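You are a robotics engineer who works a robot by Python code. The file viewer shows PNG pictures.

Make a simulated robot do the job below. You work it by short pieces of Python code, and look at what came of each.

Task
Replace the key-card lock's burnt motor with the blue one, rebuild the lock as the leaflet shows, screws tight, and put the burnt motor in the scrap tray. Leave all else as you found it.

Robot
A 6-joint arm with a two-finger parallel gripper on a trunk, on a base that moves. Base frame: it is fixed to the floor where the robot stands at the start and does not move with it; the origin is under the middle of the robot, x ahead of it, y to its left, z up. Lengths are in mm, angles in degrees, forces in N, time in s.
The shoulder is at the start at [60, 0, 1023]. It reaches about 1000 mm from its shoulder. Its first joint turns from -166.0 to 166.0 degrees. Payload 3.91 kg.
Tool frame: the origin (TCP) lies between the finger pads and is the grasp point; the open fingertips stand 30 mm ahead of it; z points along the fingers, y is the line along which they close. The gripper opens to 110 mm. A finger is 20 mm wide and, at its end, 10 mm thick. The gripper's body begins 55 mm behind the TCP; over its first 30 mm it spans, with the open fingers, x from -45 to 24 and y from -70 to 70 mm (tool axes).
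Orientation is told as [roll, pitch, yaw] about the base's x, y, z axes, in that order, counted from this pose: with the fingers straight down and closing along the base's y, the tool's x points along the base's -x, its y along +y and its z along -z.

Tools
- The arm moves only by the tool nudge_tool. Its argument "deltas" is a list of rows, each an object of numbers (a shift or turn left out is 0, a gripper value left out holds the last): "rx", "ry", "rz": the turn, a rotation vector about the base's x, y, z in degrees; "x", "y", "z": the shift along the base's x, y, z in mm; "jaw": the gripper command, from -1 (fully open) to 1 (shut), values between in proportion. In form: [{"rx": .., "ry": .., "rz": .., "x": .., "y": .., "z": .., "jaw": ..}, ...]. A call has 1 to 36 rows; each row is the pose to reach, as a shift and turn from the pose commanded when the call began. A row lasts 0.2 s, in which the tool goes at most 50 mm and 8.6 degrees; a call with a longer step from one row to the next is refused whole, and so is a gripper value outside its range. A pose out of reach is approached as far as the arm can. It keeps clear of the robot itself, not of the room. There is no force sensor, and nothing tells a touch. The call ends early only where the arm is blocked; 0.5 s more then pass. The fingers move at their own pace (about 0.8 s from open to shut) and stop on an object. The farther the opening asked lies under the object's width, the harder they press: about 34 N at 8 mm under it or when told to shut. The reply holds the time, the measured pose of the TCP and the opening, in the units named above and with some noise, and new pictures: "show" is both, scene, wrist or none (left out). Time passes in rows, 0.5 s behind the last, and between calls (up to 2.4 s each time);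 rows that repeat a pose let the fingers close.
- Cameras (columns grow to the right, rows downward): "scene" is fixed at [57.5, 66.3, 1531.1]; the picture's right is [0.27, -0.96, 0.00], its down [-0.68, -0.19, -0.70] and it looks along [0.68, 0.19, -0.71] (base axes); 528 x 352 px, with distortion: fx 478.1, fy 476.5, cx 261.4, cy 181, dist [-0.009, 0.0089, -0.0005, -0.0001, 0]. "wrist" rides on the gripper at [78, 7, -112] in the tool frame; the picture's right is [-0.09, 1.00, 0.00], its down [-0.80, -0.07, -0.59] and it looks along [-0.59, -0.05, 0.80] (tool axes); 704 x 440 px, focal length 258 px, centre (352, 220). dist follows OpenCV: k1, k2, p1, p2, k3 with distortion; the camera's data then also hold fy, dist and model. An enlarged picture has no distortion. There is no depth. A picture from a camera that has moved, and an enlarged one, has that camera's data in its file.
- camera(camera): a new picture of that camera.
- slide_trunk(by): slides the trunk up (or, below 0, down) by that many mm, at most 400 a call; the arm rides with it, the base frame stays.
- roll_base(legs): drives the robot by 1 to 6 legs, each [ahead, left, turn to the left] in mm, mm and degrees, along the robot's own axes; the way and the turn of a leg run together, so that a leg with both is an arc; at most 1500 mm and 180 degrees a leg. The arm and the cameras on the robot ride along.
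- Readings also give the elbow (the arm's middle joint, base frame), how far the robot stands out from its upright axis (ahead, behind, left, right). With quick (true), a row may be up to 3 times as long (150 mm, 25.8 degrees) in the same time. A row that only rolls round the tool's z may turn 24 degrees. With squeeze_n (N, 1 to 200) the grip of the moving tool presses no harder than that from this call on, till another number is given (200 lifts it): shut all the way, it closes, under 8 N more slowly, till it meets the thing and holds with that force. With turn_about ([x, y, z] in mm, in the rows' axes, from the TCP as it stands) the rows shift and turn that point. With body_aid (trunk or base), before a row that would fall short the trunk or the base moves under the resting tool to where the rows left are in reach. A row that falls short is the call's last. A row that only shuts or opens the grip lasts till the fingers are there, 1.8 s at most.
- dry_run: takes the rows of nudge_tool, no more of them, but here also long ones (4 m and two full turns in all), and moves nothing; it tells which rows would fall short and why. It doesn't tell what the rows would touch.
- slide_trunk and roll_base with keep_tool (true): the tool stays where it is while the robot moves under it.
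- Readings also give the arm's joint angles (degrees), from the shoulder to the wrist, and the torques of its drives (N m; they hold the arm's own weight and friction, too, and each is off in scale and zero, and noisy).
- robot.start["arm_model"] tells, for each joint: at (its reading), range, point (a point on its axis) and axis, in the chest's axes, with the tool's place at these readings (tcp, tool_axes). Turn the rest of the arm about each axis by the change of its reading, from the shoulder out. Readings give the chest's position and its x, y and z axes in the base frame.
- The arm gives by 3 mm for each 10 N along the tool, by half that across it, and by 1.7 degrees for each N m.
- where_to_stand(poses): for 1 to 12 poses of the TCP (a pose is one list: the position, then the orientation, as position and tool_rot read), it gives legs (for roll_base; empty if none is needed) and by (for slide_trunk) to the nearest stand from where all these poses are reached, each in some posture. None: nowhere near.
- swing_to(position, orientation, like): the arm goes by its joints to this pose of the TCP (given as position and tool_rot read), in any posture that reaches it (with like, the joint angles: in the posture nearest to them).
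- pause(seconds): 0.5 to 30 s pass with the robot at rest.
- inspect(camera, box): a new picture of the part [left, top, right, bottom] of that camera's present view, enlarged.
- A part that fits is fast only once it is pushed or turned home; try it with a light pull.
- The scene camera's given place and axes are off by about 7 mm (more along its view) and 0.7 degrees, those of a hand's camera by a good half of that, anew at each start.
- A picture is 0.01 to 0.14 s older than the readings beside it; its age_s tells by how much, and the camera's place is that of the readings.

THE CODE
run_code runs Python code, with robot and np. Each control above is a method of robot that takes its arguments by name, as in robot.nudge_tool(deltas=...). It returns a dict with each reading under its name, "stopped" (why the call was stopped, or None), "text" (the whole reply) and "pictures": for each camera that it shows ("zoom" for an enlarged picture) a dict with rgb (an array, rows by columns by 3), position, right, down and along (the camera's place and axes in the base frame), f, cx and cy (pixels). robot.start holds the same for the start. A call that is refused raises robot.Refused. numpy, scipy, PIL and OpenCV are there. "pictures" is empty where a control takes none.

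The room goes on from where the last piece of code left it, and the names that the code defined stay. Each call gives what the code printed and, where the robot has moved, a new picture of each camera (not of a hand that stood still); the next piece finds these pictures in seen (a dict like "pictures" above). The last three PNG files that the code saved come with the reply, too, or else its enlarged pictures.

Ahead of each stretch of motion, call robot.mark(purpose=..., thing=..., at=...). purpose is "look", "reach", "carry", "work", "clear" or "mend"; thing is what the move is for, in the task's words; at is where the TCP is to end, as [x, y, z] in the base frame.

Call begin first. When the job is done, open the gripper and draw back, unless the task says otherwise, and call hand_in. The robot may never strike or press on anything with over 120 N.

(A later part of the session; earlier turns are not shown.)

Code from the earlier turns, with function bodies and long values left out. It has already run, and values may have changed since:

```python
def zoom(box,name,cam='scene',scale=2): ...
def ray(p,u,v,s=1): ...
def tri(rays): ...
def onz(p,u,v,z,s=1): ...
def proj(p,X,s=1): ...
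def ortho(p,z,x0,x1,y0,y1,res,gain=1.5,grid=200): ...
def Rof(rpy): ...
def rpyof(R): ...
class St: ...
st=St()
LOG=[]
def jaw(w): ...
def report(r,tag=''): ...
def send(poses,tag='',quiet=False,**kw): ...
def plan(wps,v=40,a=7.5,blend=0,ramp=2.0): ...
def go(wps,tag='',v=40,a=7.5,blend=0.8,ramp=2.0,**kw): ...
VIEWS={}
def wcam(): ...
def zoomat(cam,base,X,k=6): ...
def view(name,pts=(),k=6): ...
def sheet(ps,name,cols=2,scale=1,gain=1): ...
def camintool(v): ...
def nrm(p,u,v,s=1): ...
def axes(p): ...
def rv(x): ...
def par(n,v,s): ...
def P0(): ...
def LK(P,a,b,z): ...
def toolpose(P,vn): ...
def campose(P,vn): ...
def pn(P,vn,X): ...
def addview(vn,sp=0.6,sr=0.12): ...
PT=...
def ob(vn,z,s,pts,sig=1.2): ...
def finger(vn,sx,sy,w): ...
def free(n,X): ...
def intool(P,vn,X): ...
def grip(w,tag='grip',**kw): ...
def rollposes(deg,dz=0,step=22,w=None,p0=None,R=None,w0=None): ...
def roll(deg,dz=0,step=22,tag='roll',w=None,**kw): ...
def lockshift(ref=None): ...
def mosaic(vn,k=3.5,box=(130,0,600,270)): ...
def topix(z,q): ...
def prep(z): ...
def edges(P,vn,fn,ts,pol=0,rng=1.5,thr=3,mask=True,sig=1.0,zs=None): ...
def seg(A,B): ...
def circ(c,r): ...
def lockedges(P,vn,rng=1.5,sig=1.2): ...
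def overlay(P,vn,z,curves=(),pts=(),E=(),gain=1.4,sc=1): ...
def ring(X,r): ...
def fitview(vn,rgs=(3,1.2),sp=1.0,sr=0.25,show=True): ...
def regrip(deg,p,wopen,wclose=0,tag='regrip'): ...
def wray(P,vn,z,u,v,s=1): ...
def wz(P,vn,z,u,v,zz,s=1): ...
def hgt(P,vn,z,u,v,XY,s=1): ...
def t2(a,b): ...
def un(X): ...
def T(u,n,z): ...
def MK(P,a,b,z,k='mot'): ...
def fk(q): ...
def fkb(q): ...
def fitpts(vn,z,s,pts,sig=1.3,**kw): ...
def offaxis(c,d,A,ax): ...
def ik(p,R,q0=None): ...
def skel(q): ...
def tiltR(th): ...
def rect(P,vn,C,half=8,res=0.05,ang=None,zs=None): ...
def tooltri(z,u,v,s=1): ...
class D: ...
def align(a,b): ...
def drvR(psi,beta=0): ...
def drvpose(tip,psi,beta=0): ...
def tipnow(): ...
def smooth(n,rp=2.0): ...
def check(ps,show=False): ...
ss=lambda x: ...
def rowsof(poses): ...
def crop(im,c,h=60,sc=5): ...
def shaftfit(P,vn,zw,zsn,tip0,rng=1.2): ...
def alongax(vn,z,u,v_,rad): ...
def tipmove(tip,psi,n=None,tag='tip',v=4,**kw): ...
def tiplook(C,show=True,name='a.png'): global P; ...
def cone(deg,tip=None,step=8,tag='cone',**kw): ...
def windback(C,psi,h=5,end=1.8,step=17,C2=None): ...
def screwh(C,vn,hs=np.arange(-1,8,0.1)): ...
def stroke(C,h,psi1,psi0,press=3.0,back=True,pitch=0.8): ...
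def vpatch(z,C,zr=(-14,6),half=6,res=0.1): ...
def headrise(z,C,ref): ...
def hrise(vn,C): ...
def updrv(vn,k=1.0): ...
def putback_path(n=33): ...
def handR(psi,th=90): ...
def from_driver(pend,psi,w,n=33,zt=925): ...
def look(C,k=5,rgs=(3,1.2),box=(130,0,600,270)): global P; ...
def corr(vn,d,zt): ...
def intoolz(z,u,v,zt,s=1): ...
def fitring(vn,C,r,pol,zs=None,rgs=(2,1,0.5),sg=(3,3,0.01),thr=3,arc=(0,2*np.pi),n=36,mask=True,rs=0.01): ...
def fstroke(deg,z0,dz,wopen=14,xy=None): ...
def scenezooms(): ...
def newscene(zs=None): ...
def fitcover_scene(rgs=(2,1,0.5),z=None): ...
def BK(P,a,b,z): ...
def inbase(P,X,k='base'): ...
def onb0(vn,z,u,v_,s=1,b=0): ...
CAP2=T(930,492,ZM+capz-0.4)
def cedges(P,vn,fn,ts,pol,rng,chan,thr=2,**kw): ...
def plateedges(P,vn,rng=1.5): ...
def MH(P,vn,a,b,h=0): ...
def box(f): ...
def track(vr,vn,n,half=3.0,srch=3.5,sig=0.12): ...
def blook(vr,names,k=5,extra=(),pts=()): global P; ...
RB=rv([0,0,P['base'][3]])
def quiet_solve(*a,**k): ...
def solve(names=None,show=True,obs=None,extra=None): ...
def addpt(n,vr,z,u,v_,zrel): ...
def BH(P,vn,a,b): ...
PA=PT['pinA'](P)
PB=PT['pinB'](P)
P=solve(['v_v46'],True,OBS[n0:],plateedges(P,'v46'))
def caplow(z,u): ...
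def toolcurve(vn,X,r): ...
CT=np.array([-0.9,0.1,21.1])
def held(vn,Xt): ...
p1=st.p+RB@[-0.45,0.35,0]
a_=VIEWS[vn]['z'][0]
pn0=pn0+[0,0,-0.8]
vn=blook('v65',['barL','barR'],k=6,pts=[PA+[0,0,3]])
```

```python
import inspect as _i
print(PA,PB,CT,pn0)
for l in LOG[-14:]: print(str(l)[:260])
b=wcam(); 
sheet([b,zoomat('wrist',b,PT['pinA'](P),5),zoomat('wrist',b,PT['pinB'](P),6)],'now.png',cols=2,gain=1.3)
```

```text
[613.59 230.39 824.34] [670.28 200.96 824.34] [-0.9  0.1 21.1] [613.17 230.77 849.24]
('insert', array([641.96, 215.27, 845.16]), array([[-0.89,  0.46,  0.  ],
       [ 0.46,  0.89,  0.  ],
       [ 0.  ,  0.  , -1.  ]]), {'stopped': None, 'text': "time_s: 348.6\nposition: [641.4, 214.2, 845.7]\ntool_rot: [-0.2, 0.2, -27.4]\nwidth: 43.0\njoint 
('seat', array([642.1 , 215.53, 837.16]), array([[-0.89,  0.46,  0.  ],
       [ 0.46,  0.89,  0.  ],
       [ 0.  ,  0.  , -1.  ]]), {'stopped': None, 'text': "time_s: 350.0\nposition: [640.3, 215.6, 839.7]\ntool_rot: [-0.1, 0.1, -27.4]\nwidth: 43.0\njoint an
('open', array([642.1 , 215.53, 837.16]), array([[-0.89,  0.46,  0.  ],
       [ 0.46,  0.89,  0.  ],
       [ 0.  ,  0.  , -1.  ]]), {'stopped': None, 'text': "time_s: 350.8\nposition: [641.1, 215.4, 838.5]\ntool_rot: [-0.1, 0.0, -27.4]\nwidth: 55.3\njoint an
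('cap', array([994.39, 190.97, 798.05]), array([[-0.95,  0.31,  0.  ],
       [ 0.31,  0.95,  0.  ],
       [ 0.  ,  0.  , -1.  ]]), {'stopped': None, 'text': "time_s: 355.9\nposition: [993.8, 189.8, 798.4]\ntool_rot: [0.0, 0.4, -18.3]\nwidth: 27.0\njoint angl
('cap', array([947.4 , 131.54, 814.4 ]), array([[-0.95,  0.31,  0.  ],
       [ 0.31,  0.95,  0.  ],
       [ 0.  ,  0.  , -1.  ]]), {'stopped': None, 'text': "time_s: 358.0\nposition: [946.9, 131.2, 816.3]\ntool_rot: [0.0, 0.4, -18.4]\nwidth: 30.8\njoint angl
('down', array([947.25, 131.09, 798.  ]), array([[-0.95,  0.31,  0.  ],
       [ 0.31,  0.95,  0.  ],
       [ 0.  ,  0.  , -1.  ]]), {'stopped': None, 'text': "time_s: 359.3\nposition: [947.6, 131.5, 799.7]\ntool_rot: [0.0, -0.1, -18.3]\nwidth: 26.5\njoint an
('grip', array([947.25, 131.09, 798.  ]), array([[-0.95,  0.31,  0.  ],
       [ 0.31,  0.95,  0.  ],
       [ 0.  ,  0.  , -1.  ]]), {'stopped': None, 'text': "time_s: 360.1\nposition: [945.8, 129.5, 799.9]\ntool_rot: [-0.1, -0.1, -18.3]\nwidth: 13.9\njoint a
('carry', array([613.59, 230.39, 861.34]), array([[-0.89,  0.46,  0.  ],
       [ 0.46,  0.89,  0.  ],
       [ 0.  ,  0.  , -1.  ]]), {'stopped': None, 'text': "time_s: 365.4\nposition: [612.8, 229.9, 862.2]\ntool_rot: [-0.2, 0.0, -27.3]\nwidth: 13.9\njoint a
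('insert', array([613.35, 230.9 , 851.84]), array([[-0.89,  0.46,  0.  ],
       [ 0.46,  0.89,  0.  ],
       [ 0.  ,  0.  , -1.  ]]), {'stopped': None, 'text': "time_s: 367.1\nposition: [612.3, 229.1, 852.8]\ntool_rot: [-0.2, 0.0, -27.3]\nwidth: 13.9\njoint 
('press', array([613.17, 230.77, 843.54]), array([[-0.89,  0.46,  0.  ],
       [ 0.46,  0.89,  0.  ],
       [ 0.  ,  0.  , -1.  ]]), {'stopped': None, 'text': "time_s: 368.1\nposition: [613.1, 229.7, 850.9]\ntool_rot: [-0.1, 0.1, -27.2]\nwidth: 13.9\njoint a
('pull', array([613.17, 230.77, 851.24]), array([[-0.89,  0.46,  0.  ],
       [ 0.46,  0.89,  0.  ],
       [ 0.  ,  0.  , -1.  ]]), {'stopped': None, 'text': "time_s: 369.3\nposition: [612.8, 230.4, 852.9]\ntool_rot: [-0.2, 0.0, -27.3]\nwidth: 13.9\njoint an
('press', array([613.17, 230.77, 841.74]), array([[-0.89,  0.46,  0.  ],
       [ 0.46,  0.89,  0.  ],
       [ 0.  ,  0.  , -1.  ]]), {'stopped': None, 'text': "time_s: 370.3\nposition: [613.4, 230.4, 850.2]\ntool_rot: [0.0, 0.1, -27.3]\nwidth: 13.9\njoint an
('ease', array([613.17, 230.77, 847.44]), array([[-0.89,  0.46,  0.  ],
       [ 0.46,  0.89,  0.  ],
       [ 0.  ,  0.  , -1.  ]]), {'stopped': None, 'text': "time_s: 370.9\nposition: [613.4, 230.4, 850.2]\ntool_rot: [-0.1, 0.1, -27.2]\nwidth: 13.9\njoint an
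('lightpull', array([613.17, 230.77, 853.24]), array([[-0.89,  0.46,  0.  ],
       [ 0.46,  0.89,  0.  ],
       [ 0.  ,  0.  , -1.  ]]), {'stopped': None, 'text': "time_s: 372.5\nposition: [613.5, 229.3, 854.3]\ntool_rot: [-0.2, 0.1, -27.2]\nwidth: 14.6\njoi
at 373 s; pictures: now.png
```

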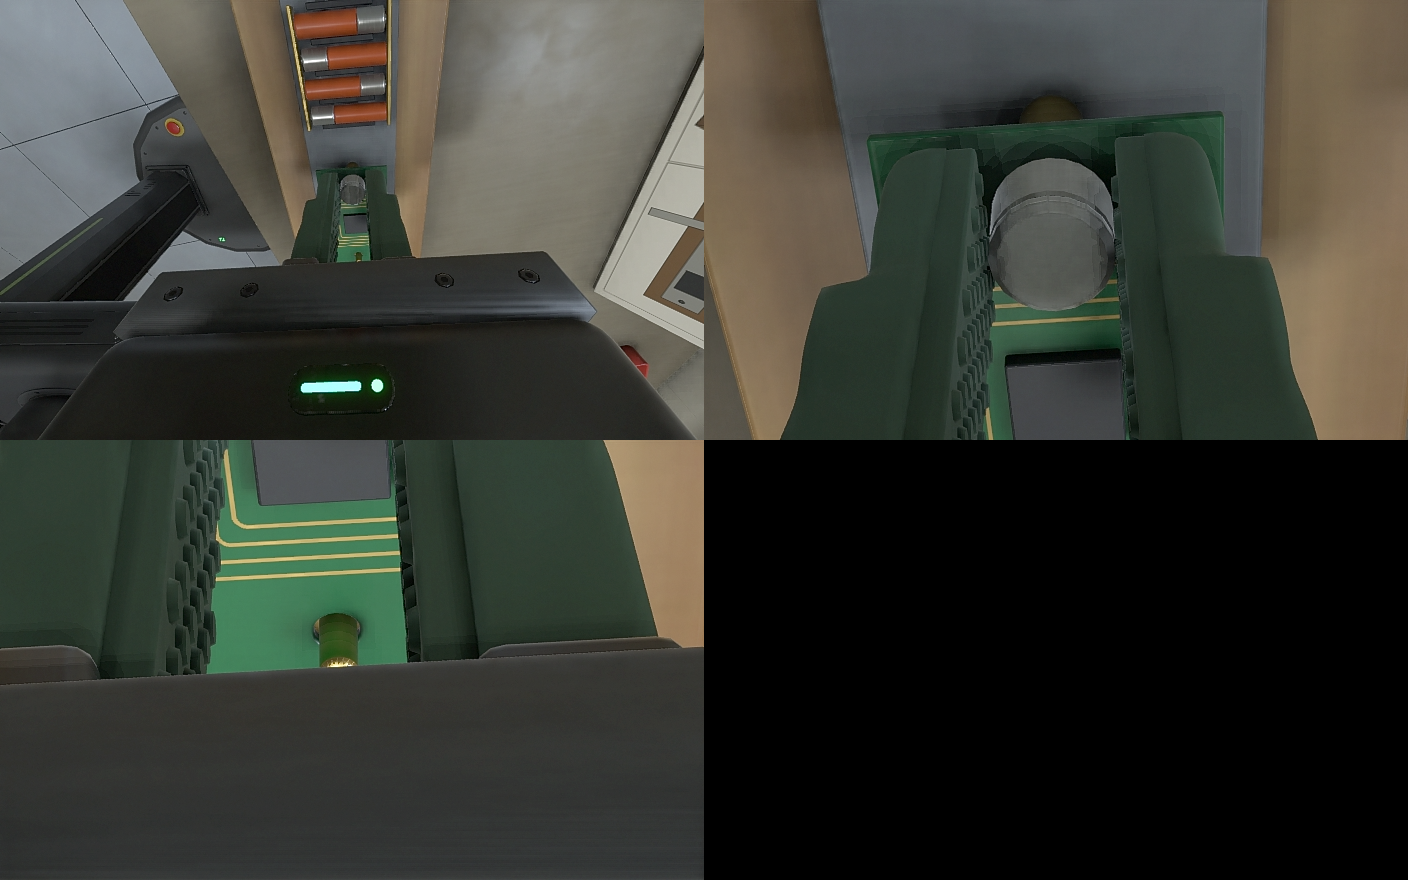

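```python
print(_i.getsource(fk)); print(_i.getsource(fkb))
for i,l in enumerate(LOG):
    if i>len(LOG)-62 or i<16:
        r=l[3]; q=r['joint angles']
        try:
            f=fkb(q); f=f[0] if isinstance(f,tuple) else f
        except Exception as e: f=None
        print(i,l[0],'t',r['time_s'],'cmdz %.1f'%l[1][2],'measz-cmd %.1f'%(r['position'][2]-l[1][2]),'fk-cmd',None if f is None else np.round(np.array(f)[:3]-l[1],1),'w',r['width'],r['joint torques'])
```

```text
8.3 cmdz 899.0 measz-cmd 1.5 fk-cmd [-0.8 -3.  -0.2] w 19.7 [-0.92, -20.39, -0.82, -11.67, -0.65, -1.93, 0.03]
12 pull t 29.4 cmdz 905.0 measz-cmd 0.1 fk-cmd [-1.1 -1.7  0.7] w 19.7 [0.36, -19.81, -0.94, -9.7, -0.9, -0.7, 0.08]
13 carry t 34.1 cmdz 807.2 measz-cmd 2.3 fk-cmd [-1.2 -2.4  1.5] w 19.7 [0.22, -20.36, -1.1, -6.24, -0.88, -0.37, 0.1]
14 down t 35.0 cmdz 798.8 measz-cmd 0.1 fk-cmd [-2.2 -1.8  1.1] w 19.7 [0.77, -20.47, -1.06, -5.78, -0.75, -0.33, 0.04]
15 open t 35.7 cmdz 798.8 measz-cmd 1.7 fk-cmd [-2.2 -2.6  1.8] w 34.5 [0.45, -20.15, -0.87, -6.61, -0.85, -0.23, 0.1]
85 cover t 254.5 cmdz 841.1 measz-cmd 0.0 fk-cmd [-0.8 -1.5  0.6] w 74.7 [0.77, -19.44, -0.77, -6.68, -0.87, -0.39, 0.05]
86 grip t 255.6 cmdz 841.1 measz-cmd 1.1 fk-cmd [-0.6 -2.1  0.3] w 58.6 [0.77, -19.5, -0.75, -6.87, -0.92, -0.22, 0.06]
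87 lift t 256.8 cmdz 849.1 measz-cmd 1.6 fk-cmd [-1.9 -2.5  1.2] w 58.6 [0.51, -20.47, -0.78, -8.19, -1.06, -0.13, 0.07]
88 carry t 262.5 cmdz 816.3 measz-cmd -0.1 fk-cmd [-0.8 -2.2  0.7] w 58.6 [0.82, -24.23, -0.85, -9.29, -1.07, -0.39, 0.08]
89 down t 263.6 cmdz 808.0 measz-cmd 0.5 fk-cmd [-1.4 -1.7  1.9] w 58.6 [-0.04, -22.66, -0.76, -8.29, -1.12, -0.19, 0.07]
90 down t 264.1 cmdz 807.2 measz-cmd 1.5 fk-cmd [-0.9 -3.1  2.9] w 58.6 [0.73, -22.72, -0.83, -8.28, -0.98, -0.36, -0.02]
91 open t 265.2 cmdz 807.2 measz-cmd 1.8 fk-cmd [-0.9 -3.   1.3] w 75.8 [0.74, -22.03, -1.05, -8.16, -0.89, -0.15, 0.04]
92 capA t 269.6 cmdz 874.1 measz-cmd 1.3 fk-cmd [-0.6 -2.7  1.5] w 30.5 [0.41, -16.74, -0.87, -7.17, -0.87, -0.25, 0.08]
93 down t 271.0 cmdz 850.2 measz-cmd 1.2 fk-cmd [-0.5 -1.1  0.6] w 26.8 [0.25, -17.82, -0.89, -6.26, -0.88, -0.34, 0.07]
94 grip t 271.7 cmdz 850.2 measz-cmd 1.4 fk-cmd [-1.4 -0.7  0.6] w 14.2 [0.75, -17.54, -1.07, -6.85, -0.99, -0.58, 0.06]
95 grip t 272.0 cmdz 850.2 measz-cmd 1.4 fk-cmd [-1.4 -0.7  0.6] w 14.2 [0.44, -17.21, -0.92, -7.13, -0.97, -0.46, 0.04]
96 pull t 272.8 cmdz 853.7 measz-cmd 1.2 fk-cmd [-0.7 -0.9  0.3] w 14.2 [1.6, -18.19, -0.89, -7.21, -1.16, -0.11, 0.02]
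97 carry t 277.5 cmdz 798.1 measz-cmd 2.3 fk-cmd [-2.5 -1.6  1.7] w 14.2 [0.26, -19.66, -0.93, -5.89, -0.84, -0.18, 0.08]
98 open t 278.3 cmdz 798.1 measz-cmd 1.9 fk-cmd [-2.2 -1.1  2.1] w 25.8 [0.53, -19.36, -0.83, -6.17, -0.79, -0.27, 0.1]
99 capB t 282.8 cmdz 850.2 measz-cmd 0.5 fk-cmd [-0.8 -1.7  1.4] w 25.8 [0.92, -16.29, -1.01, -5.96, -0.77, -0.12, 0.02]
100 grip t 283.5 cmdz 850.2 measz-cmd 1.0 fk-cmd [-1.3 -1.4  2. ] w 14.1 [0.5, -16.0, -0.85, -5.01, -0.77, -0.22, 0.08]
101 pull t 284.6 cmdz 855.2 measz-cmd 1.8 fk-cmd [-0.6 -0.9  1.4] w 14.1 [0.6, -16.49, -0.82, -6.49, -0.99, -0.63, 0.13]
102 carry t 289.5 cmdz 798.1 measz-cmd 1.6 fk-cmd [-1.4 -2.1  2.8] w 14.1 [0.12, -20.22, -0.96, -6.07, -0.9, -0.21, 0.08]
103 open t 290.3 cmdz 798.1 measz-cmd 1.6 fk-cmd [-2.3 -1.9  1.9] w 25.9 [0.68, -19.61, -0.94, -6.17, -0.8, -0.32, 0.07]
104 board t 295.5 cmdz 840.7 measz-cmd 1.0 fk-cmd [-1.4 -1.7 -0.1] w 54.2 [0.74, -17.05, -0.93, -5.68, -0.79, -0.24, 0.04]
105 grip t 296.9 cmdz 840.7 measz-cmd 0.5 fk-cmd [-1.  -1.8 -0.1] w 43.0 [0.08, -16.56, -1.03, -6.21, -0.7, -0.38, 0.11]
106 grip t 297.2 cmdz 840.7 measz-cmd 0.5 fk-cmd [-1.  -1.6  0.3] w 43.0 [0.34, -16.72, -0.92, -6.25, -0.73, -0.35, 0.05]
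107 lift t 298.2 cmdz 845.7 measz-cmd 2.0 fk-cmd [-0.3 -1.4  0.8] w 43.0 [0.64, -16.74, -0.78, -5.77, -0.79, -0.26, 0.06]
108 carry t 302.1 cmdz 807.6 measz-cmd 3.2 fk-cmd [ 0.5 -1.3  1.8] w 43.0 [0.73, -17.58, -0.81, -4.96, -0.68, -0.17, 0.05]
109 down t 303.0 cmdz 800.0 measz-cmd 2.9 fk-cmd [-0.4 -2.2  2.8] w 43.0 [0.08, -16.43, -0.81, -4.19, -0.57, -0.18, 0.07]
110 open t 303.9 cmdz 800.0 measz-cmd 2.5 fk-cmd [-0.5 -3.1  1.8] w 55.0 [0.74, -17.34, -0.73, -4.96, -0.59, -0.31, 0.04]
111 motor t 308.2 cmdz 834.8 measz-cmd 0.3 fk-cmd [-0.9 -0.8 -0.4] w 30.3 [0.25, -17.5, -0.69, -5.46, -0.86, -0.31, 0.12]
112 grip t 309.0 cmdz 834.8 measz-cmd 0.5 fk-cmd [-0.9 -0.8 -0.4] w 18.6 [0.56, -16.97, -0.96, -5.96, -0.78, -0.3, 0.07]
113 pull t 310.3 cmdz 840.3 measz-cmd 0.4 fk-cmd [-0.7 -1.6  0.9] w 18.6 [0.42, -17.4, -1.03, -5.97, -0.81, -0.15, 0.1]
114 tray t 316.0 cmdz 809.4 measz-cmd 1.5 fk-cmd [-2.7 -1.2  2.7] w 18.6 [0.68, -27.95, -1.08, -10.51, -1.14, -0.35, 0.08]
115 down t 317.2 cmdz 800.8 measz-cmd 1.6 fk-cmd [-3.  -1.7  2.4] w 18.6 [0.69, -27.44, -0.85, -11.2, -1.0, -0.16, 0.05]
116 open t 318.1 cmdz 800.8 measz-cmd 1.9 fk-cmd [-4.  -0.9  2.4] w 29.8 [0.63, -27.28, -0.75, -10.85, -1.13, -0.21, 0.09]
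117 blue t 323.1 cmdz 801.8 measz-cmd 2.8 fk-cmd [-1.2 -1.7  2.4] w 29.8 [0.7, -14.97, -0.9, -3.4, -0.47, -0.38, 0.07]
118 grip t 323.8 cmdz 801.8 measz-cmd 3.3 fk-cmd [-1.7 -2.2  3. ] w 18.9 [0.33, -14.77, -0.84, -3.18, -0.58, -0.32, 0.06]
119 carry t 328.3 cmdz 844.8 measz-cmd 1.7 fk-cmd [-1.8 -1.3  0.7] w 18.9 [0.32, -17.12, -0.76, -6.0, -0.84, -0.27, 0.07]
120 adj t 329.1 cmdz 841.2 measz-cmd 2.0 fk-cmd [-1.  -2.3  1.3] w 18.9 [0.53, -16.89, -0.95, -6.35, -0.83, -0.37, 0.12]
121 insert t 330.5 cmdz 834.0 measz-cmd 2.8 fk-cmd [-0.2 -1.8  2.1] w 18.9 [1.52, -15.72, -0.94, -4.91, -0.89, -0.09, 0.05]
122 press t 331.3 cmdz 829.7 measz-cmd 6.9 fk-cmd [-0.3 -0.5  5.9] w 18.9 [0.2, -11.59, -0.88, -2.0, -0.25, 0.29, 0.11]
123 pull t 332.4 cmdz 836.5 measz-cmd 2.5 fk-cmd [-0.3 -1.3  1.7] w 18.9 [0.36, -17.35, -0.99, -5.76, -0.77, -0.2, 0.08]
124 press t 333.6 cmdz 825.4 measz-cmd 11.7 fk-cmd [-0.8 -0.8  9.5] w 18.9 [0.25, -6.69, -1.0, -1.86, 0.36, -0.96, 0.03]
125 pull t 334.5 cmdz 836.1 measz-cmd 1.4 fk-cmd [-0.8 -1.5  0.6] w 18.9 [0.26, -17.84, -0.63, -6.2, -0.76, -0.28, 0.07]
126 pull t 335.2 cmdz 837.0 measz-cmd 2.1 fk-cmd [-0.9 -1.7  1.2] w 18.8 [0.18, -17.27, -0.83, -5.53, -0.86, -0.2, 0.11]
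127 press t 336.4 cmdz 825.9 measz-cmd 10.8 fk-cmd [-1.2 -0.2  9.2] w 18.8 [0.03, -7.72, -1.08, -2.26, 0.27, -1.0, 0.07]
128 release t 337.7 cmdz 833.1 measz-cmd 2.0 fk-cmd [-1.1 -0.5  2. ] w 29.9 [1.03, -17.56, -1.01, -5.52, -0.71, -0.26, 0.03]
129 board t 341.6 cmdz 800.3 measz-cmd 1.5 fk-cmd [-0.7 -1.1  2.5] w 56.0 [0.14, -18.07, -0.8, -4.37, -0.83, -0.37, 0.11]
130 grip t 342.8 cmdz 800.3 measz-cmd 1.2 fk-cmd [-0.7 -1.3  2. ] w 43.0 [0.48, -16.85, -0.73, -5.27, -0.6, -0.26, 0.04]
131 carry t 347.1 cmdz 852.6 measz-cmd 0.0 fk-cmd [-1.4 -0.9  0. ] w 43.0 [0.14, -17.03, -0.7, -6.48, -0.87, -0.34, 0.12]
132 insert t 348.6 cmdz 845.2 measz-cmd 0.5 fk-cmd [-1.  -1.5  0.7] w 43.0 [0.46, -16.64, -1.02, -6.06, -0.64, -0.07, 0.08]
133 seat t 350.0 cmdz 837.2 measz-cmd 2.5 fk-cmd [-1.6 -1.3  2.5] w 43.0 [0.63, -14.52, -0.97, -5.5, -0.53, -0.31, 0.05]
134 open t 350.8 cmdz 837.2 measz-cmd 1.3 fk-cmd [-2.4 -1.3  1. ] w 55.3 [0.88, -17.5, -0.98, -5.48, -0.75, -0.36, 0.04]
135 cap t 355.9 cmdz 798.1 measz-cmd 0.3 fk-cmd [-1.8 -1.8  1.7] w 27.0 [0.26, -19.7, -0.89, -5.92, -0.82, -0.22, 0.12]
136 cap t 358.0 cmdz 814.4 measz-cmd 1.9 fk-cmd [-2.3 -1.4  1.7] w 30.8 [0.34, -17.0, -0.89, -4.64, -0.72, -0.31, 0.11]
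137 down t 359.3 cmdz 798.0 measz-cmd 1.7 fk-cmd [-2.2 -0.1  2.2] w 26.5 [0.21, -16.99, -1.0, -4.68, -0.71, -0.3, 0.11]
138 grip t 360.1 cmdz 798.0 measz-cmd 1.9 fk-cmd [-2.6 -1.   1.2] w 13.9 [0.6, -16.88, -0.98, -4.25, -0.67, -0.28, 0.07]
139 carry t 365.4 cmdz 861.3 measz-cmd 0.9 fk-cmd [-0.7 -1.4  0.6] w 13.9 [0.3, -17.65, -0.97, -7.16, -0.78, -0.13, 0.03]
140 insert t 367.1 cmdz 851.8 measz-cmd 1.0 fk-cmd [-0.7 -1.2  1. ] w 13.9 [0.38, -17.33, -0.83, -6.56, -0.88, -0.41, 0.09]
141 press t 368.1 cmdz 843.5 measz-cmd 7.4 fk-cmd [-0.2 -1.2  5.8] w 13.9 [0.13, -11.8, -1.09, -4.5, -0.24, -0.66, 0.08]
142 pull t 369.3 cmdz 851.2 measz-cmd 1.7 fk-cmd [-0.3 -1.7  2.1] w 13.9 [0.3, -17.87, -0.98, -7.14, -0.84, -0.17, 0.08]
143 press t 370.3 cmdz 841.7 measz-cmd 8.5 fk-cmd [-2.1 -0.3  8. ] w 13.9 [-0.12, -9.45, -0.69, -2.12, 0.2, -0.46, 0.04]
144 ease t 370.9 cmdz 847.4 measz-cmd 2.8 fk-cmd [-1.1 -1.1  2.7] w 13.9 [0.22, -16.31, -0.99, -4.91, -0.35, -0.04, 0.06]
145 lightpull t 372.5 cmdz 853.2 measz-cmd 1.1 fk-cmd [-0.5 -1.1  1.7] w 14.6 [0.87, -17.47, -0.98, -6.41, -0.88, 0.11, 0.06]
at 373 s; pictures: none, as the robot has not moved
```

```python
robot.mark(purpose='work',thing='white cap on the near board pin',at=list(map(float,pn0)))
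dz=lambda d:pn0+np.array([0,0,d])
send([(dz(d),st.R,0) for d in (2.5,-1,-5,-9,-12)],'press',squeeze_n=200)
vn=blook('v65',['barL','barR'],pts=[PT['pinA'](P)])
print('cap top in base',held(vn,CT))
z=VIEWS[vn]['z'][0]
sheet([overlay(P,vn,z,[toolcurve(vn,CT,7.3)],[]),VIEWS[vn]['base']],'now.png',cols=2)
```

```text
press t 373.8 cmd [613.17 230.77 837.24] rpy [0.1, 0.3, -27.1] dp [-1.27 -1.17 13.86] dr [0.23 0.22 0.3 ] w 14.0 q [-51.1, 45.6, 0.0, 93.5, 0.0, 40.7, 137.8] tau [-0.06, -6.44, -0.69, 0.49, 0.59, -0.36, 0.07] 
   EXTRA joints allow a turn about the tool's z of [30.0, -310.0]
t147 hand delta [-0.74 -0.3  11.2   0.32 -0.01  0.32] [('barL', [-3.5, 0.9], 0.8), ('barR', [-0.85, 3.5], 0.67)] [21, 21]
cap top in base [113.33  -0.24  -5.72]
at 374 s; pictures: scene, wrist, now.png
```

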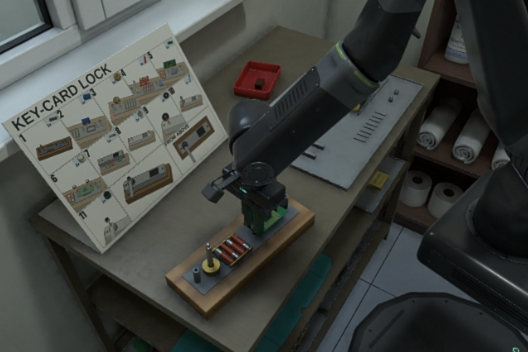

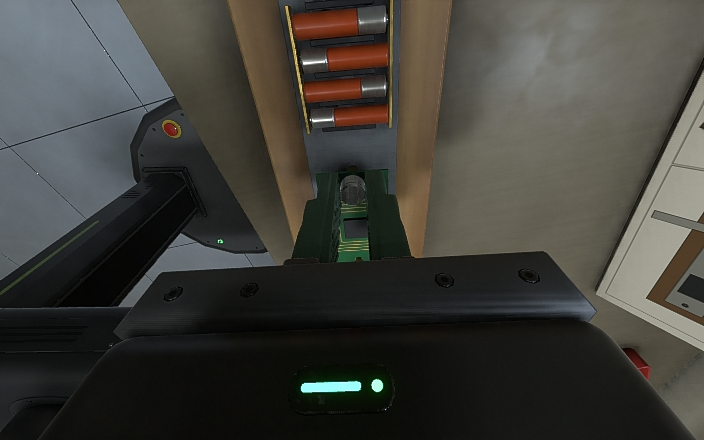

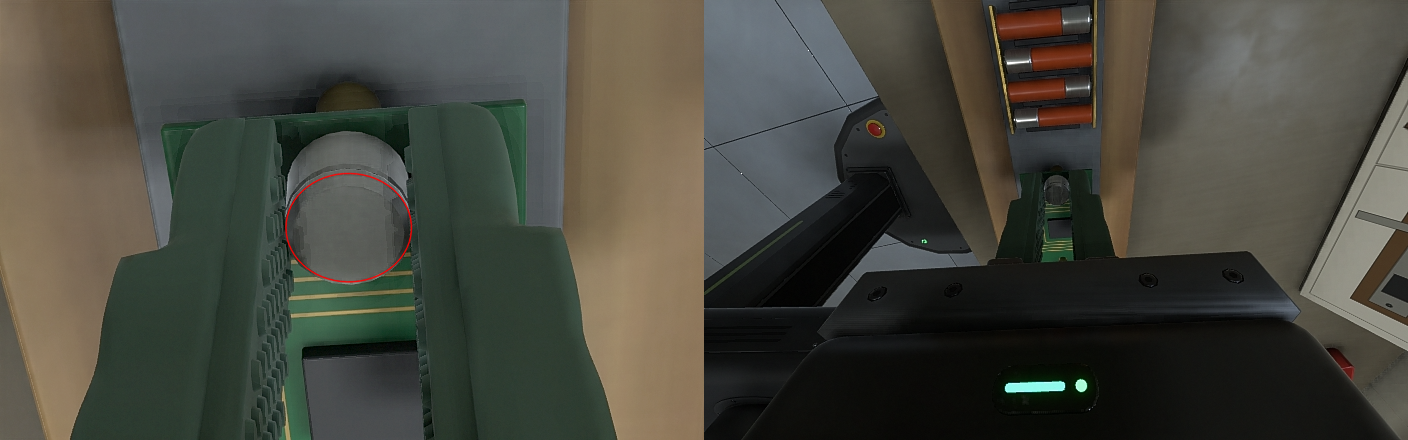

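```python
robot.mark(purpose='clear',thing='white cap on the near board pin',at=list(map(float,dz(-1))))
send([(dz(-6),st.R,0),(dz(-1.3),st.R,0),(dz(-1.0),st.R,26)],'release')
vn=blook('v65',['barL','barR'],pts=[PT['pinA'](P)])
print([(k,np.round(v['p'],1),v['r']['time_s'],v['r']['width']) for k,v in VIEWS.items() if 265<v['r']['time_s']<290])
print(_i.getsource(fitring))
z=VIEWS[vn]['z'][0]
sheet([overlay(P,vn,z,[ring(BK(P,113.55,0,-4.5),7.3)],[]),VIEWS[vn]['base']],'now.png',cols=2)
```

```text
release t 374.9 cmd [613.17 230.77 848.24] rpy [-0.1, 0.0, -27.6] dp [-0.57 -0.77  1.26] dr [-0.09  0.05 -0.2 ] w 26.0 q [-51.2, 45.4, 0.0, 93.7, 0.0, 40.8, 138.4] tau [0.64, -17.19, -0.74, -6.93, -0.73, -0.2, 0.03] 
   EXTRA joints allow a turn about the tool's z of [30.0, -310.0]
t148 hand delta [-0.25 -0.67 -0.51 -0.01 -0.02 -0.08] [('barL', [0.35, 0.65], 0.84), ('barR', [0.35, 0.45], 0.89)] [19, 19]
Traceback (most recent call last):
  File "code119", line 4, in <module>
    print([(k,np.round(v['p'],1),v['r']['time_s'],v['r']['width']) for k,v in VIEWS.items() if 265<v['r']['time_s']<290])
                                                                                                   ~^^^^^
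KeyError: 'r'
at 375 s; pictures: scene, wrist, 1257_zoom.png, 1258_zoom.png, 1259_zoom.png
```

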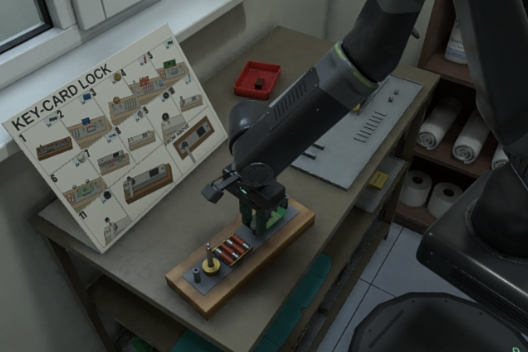

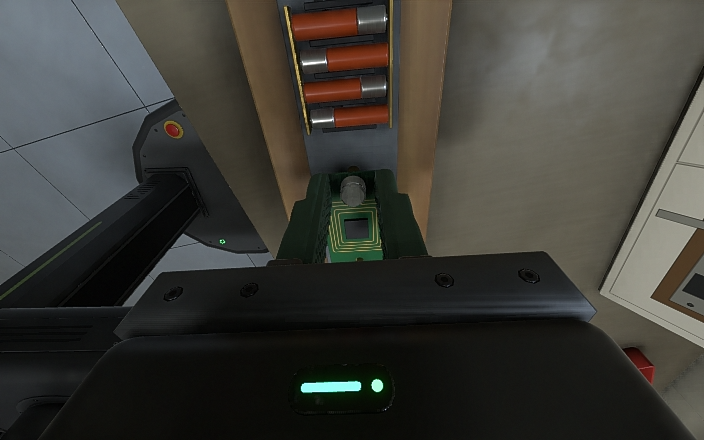

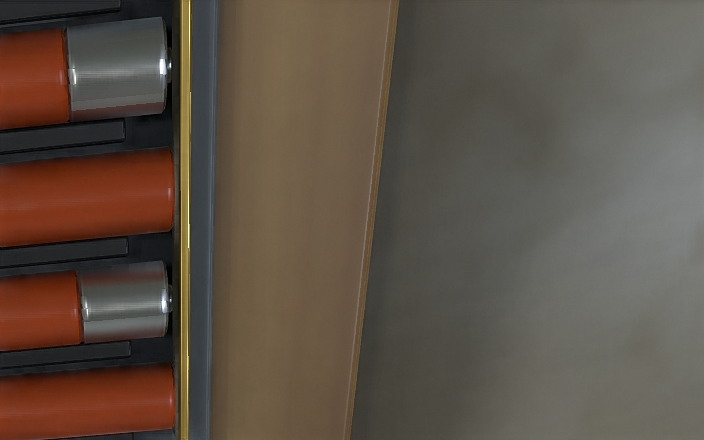

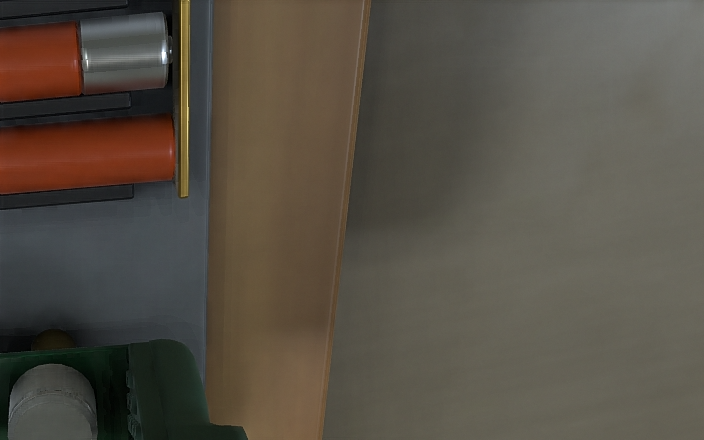

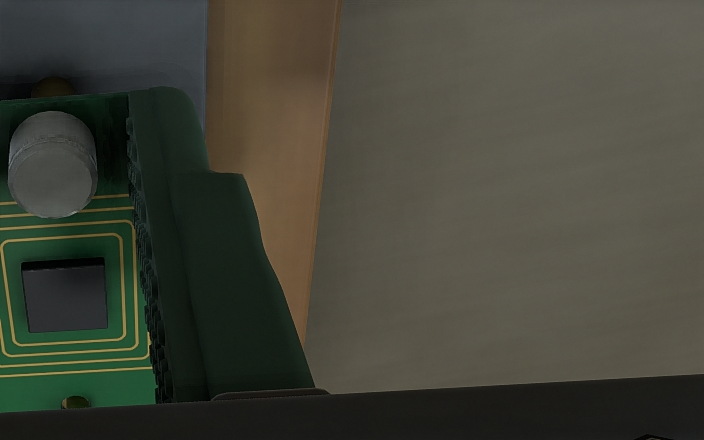

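```python
L=[(k,np.round(v['p'],1),v['r']['time_s'],v['r']['width'],len(v['z']),'v_'+k in P) for k,v in VIEWS.items() if 'r' in v and 265<v['r']['time_s']<290]
print(L)
def bestz(vn,X):
    best=None
    for z in VIEWS[vn]['z']:
        u=topix(z,pn(P,vn,X)); H,W=z['rgb'].shape[:2]; m=min(u[0],W-u[0],u[1],H-u[1])
        if m>60 and (best is None or z['f']+m>best[0]): best=(z['f']+m,z,u)
    return best[1],best[2]
ims=[]
Xc=BK(P,113.55,0,-4.5)
for k in ['v65',vn]:
    z,u=bestz(k,Xc); s=1290/z['f']*3
    ims.append(crop(overlay(P,k,z,[ring(Xc,7.3),ring(BK(P,113.55,0,-16.6),7.3)],[]),u+[0,-30*z['f']/1290],int(115*z['f']/1290),s))
sheet(ims,'now.png',cols=2)
```

```text
[('v43', array([1017.8,  274.9,  807.2]), 265.2, 75.8, 6, False), ('v44', array([613.3, 230.4, 874.1]), 269.6, 30.5, 9, True), ('v45', array([614. , 231.8, 850.2]), 271.0, 26.8, 2, True), ('v46', array([613.3, 230.7, 850.2]), 272.0, 14.2, 1, True), ('v47', array([613.3, 230.7, 853.7]), 272.8, 14.2, 1, False), ('v48', array([613.3, 230.7, 853.7]), 272.8, 14.2, 1, False), ('v49', array([994.4, 191. , 798.1]), 278.3, 25.8, 10, True), ('v50', array([669.8, 201.3, 850.2]), 282.8, 25.8, 9, True), ('v51', array([669.9, 201.6, 855.2]), 284.6, 14.1, 1, False)]
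at 375 s; pictures: now.png
```

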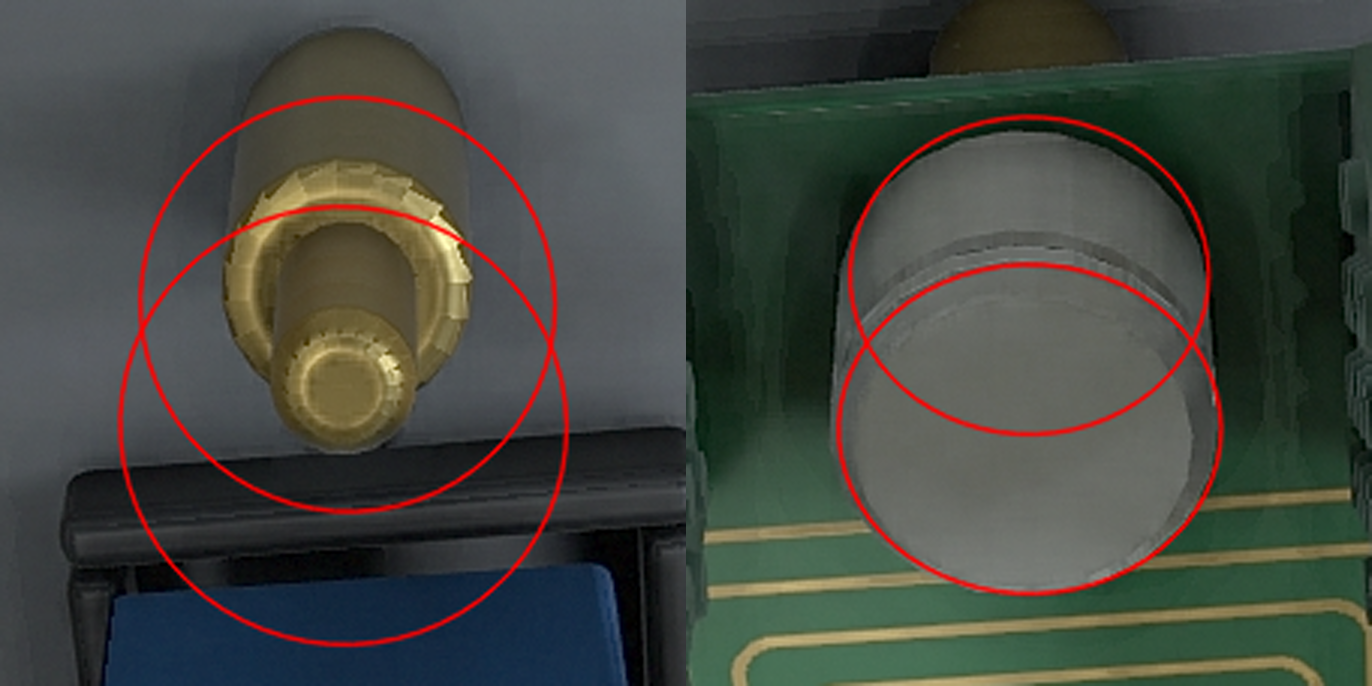

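```python
ims=[]
for k in ['v45',vn]:
    z,u=bestz(k,Xc); s=1290/z['f']*2.2
    ims.append(crop(overlay(P,k,z,[ring(Xc,7.3),ring(BK(P,113.55,0,-16.6),7.3)],[BK(P,105,b_,-16.6) for b_ in (-10,10)]),u+[0,-10*z['f']/1290],int(155*z['f']/1290),s))
sheet(ims,'now.png',cols=2); print(P['v_v45'],P['v_'+vn])
```

```text
[0. 0. 0. 0. 0. 0.] [-0.25 -0.67 -0.51 -0.01 -0.02 -0.08]
at 375 s; pictures: now.png
```

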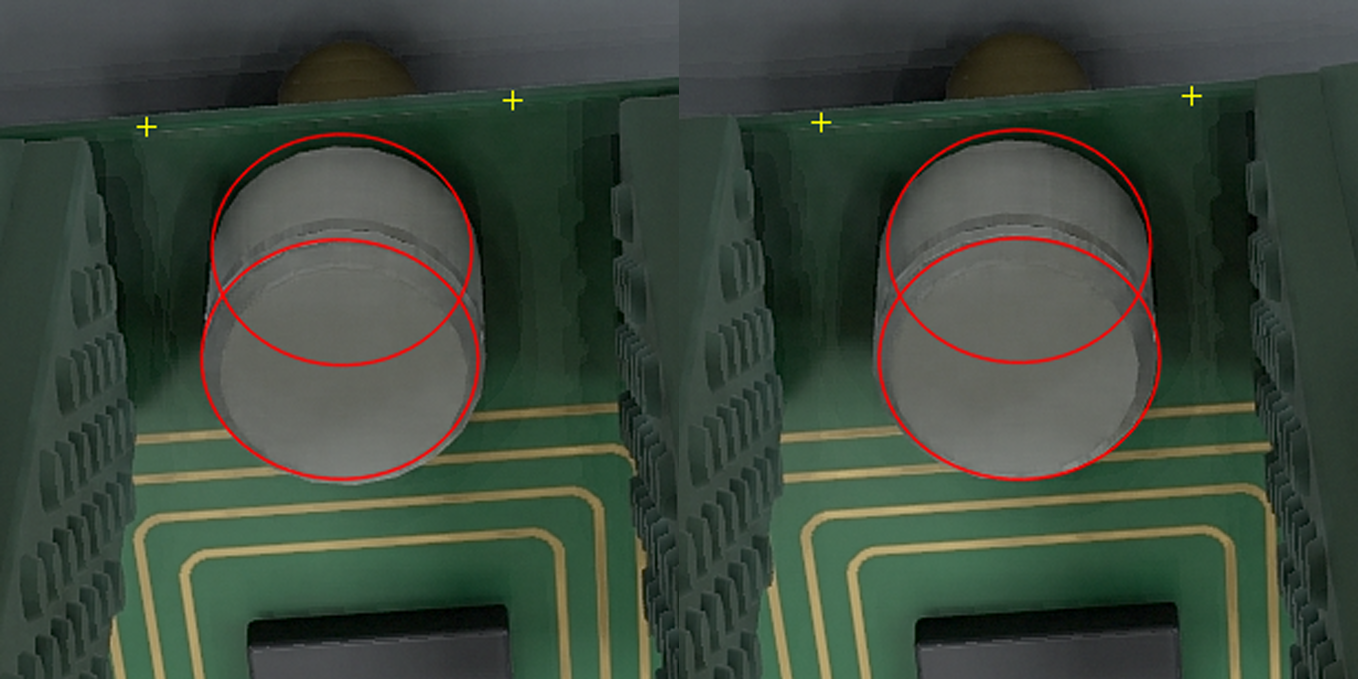

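```python
print(CAP2, un(CAP2))
H2=T(928,492,818)
robot.mark(purpose='reach',thing='second white cap',at=list(map(float,T(928,492,798.05))))
wps=[(st.p+[0,0,32],None,28,20),(T(880,492,872),-18.2,30,45),(T(926,492,842),-18.2,30,30),(H2,-18.2,30,14)]
check(plan(wps,blend=0.8))
go(wps,'cap2')
v=view('c2a',[T(928,492,777)],5); addview('c2a',1.2,.2); P=P0() if 'v_c2a' not in P else P
z=v['z'][0]
sheet([overlay(P,'c2a',z,[ring(T(928,492,777.3),7.3)],[]),v['base']],'now.png',cols=2)
```

```text
[1037.14  176.91  798.05] [930.   492.   798.05]
rows 16 max step [43.8  1.1] qmin [-50.95  40.38   0.    85.32   0.1   41.52  77.54] qmax [  0.12  52.53   0.    97.22   0.16  46.11 137.85] max dq [5.58 2.19 0.   2.87 0.01 1.79 6.65]
cap2 t 379.2 cmd [1035.24  177.54  818.  ] rpy [0.0, 0.3, -18.5] dp [0.36 0.66 1.  ] dr [ 0.09  0.28 -0.3 ] w 29.6 q [0.0, 52.2, 0.0, 85.5, 0.4, 42.2, 77.7] tau [0.06, -19.93, -0.63, -6.51, -0.8, -0.42, 0.12] 
   EXTRA joints allow a turn about the tool's z of [90.0, -250.0]
at 379 s; pictures: scene, wrist, now.png
```

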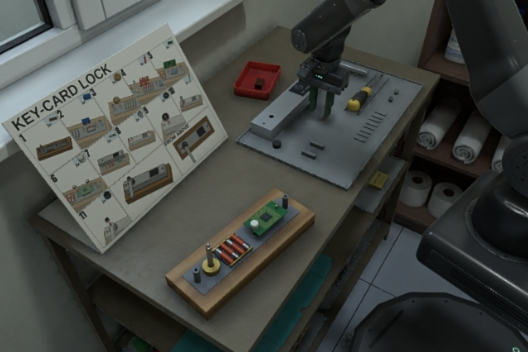

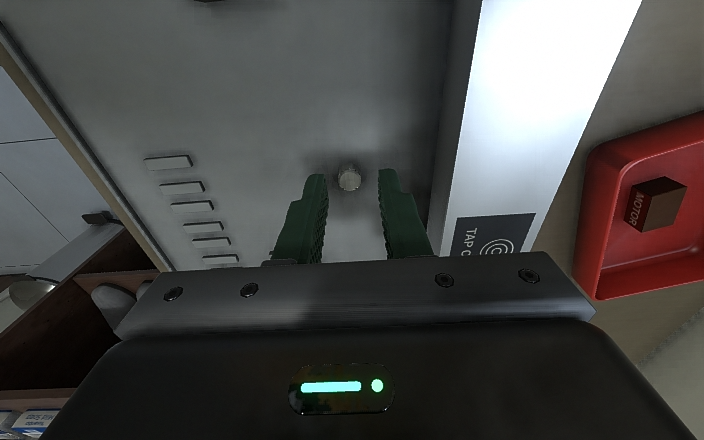

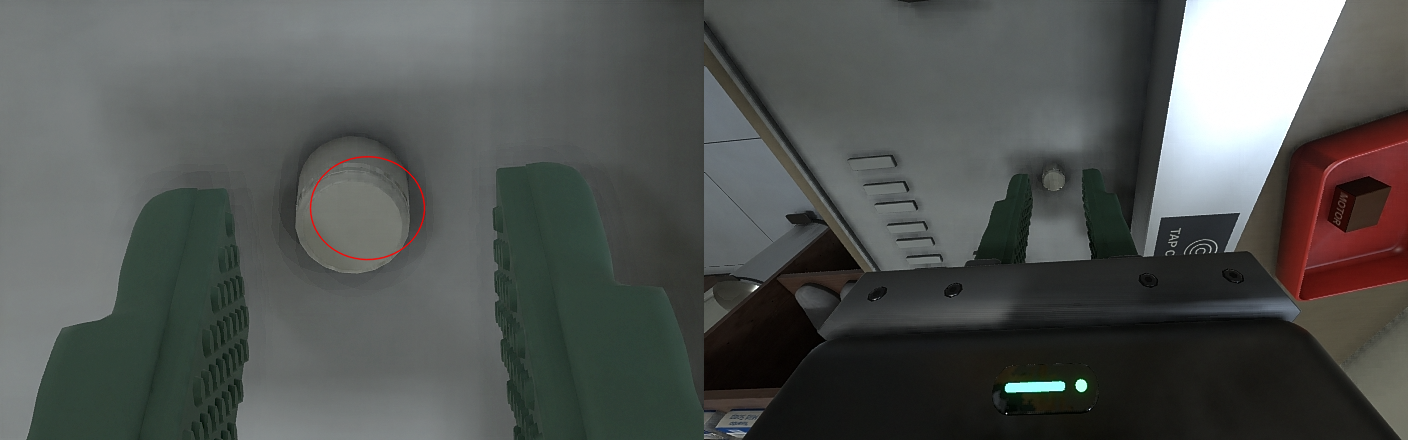

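```python
C=wz(P,'c2a',z,352,222,777.3); print(un(C))
G2=np.array([C[0],C[1],798.0])+ (T(0,0.6,0)-T(0,0,0))
go([(G2+[0,0,8],None,28,12),(G2,None,27,8)],'down',blend=0.5)
grip(0)
v=view('c2b',[st.p-[0,0,21]],5); addview('c2b',1.2,.2); P=P0() if 'v_c2b' not in P else P
z=v['z'][0]
sheet([overlay(P,'c2b',z,[toolcurve('c2b',CT,7.3)],[]),v['base']],'now.png',cols=2)
```

```text
[929.7  489.92 777.3 ]
down t 380.4 cmd [1036.39  175.6   798.  ] rpy [-0.1, 0.3, -18.5] dp [1.01 0.4  1.9 ] dr [-0.    0.32 -0.3 ] w 27.1 q [0.4, 54.3, 0.0, 85.5, 0.5, 40.2, 77.2] tau [0.68, -20.11, -0.75, -6.48, -0.82, -0.39, 0.04] 
   EXTRA joints allow a turn about the tool's z of [90.0, -250.0]
grip t 381.2 cmd [1036.39  175.6   798.  ] rpy [0.1, -0.1, -18.4] dp [ 1.01 -0.6   2.4 ] dr [ 0.06 -0.13 -0.2 ] w 13.7 q [0.2, 54.2, 0.0, 85.9, -0.1, 39.6, 77.9] tau [0.89, -19.77, -0.84, -6.17, -0.78, -0.22, 0.05] 
   EXTRA joints allow a turn about the tool's z of [90.0, -250.0]
at 381 s; pictures: scene, wrist, now.png
```

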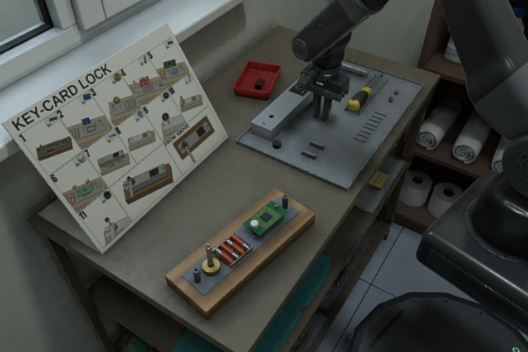

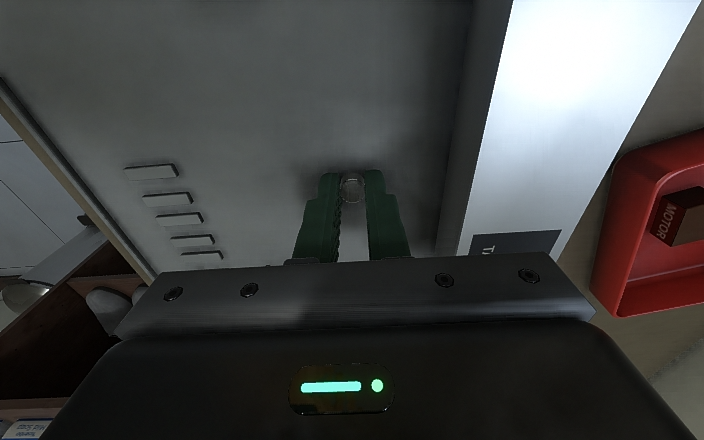

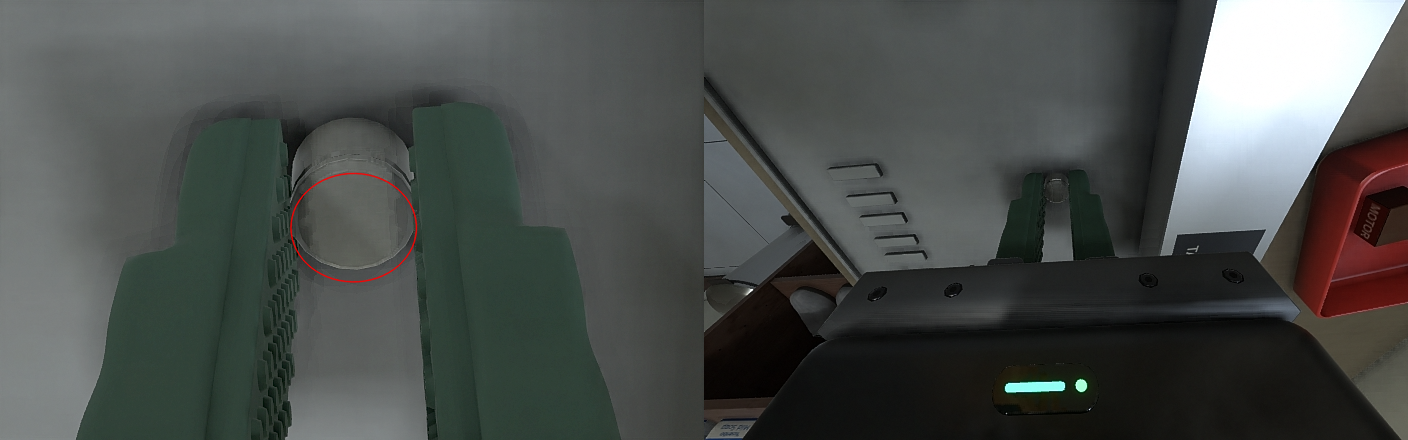

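```python
CT2=intoolz(z,353,214,21.4); print(CT2)
PB=PT['pinB'](P); RL=Rof([0,0,-27.4])
def tcpfor(X,Xt,R): return np.array(X)-R@np.array(Xt)
HB=tcpfor(PB+[0,0,3+12.6],CT2,RL); print(HB)
robot.mark(purpose='carry',thing='second white cap to the far board pin',at=list(map(float,HB-[0,0,12])))
wps=[(st.p+[0,0,35],None,0,22),(T(860,492,884),-20,0,45),(HB+[8,-3,22],-27.4,0,45),(HB+[0,0,12],-27.4,0,14),(HB,-27.4,0,9)]
check(plan(wps,blend=0.7))
go(wps,'carry',blend=0.7)
vn=blook('v65',['barL','barR'],pts=[PB])
print('cap top in base',held(vn,CT2),'pin',inbase(P,PB))
z=VIEWS[vn]['z'][0]
sheet([overlay(P,vn,z,[toolcurve(vn,CT2,7.3),ring(PB,2.3),ring(BK(P,177.43,0,-16.6),2.3),ring(Xc,7.3)],[]),VIEWS[vn]['base']],'now.png',cols=2)
```

```text
[ 0.89  0.22 21.4 ]
[670.97 200.35 861.34]
rows 15 max step [42.8  1.1] qmin [-45.12  38.     0.    85.44   0.12  38.64  77.32] qmax [  0.33  54.16   0.   100.59   0.16  47.07 132.  ] max dq [5.71 3.37 0.   3.27 0.01 2.13 6.8 ]
carry t 385.1 cmd [670.97 200.35 861.34] rpy [-0.2, 0.0, -27.5] dp [ 0.03  0.35 -0.54] dr [-0.18  0.09 -0.1 ] w 13.7 q [-45.2, 41.0, 0.0, 100.1, 0.3, 38.9, 132.1] tau [0.77, -16.05, -0.82, -5.91, -0.77, -0.36, 0.06] 
   EXTRA joints allow a turn about the tool's z of [40.0, -300.0]
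t149 hand delta [-0.51  0.57 -0.15  0.03  0.03  0.02] [('barL', [-3.5, 3.5], 0.0), ('barR', [3.05, -3.45], 0.16)] [22, 1, 23]
cap top in base [176.7    0.27   6.73] pin [177.43   0.    -8.72]
at 385 s; pictures: scene, wrist, now.png
```

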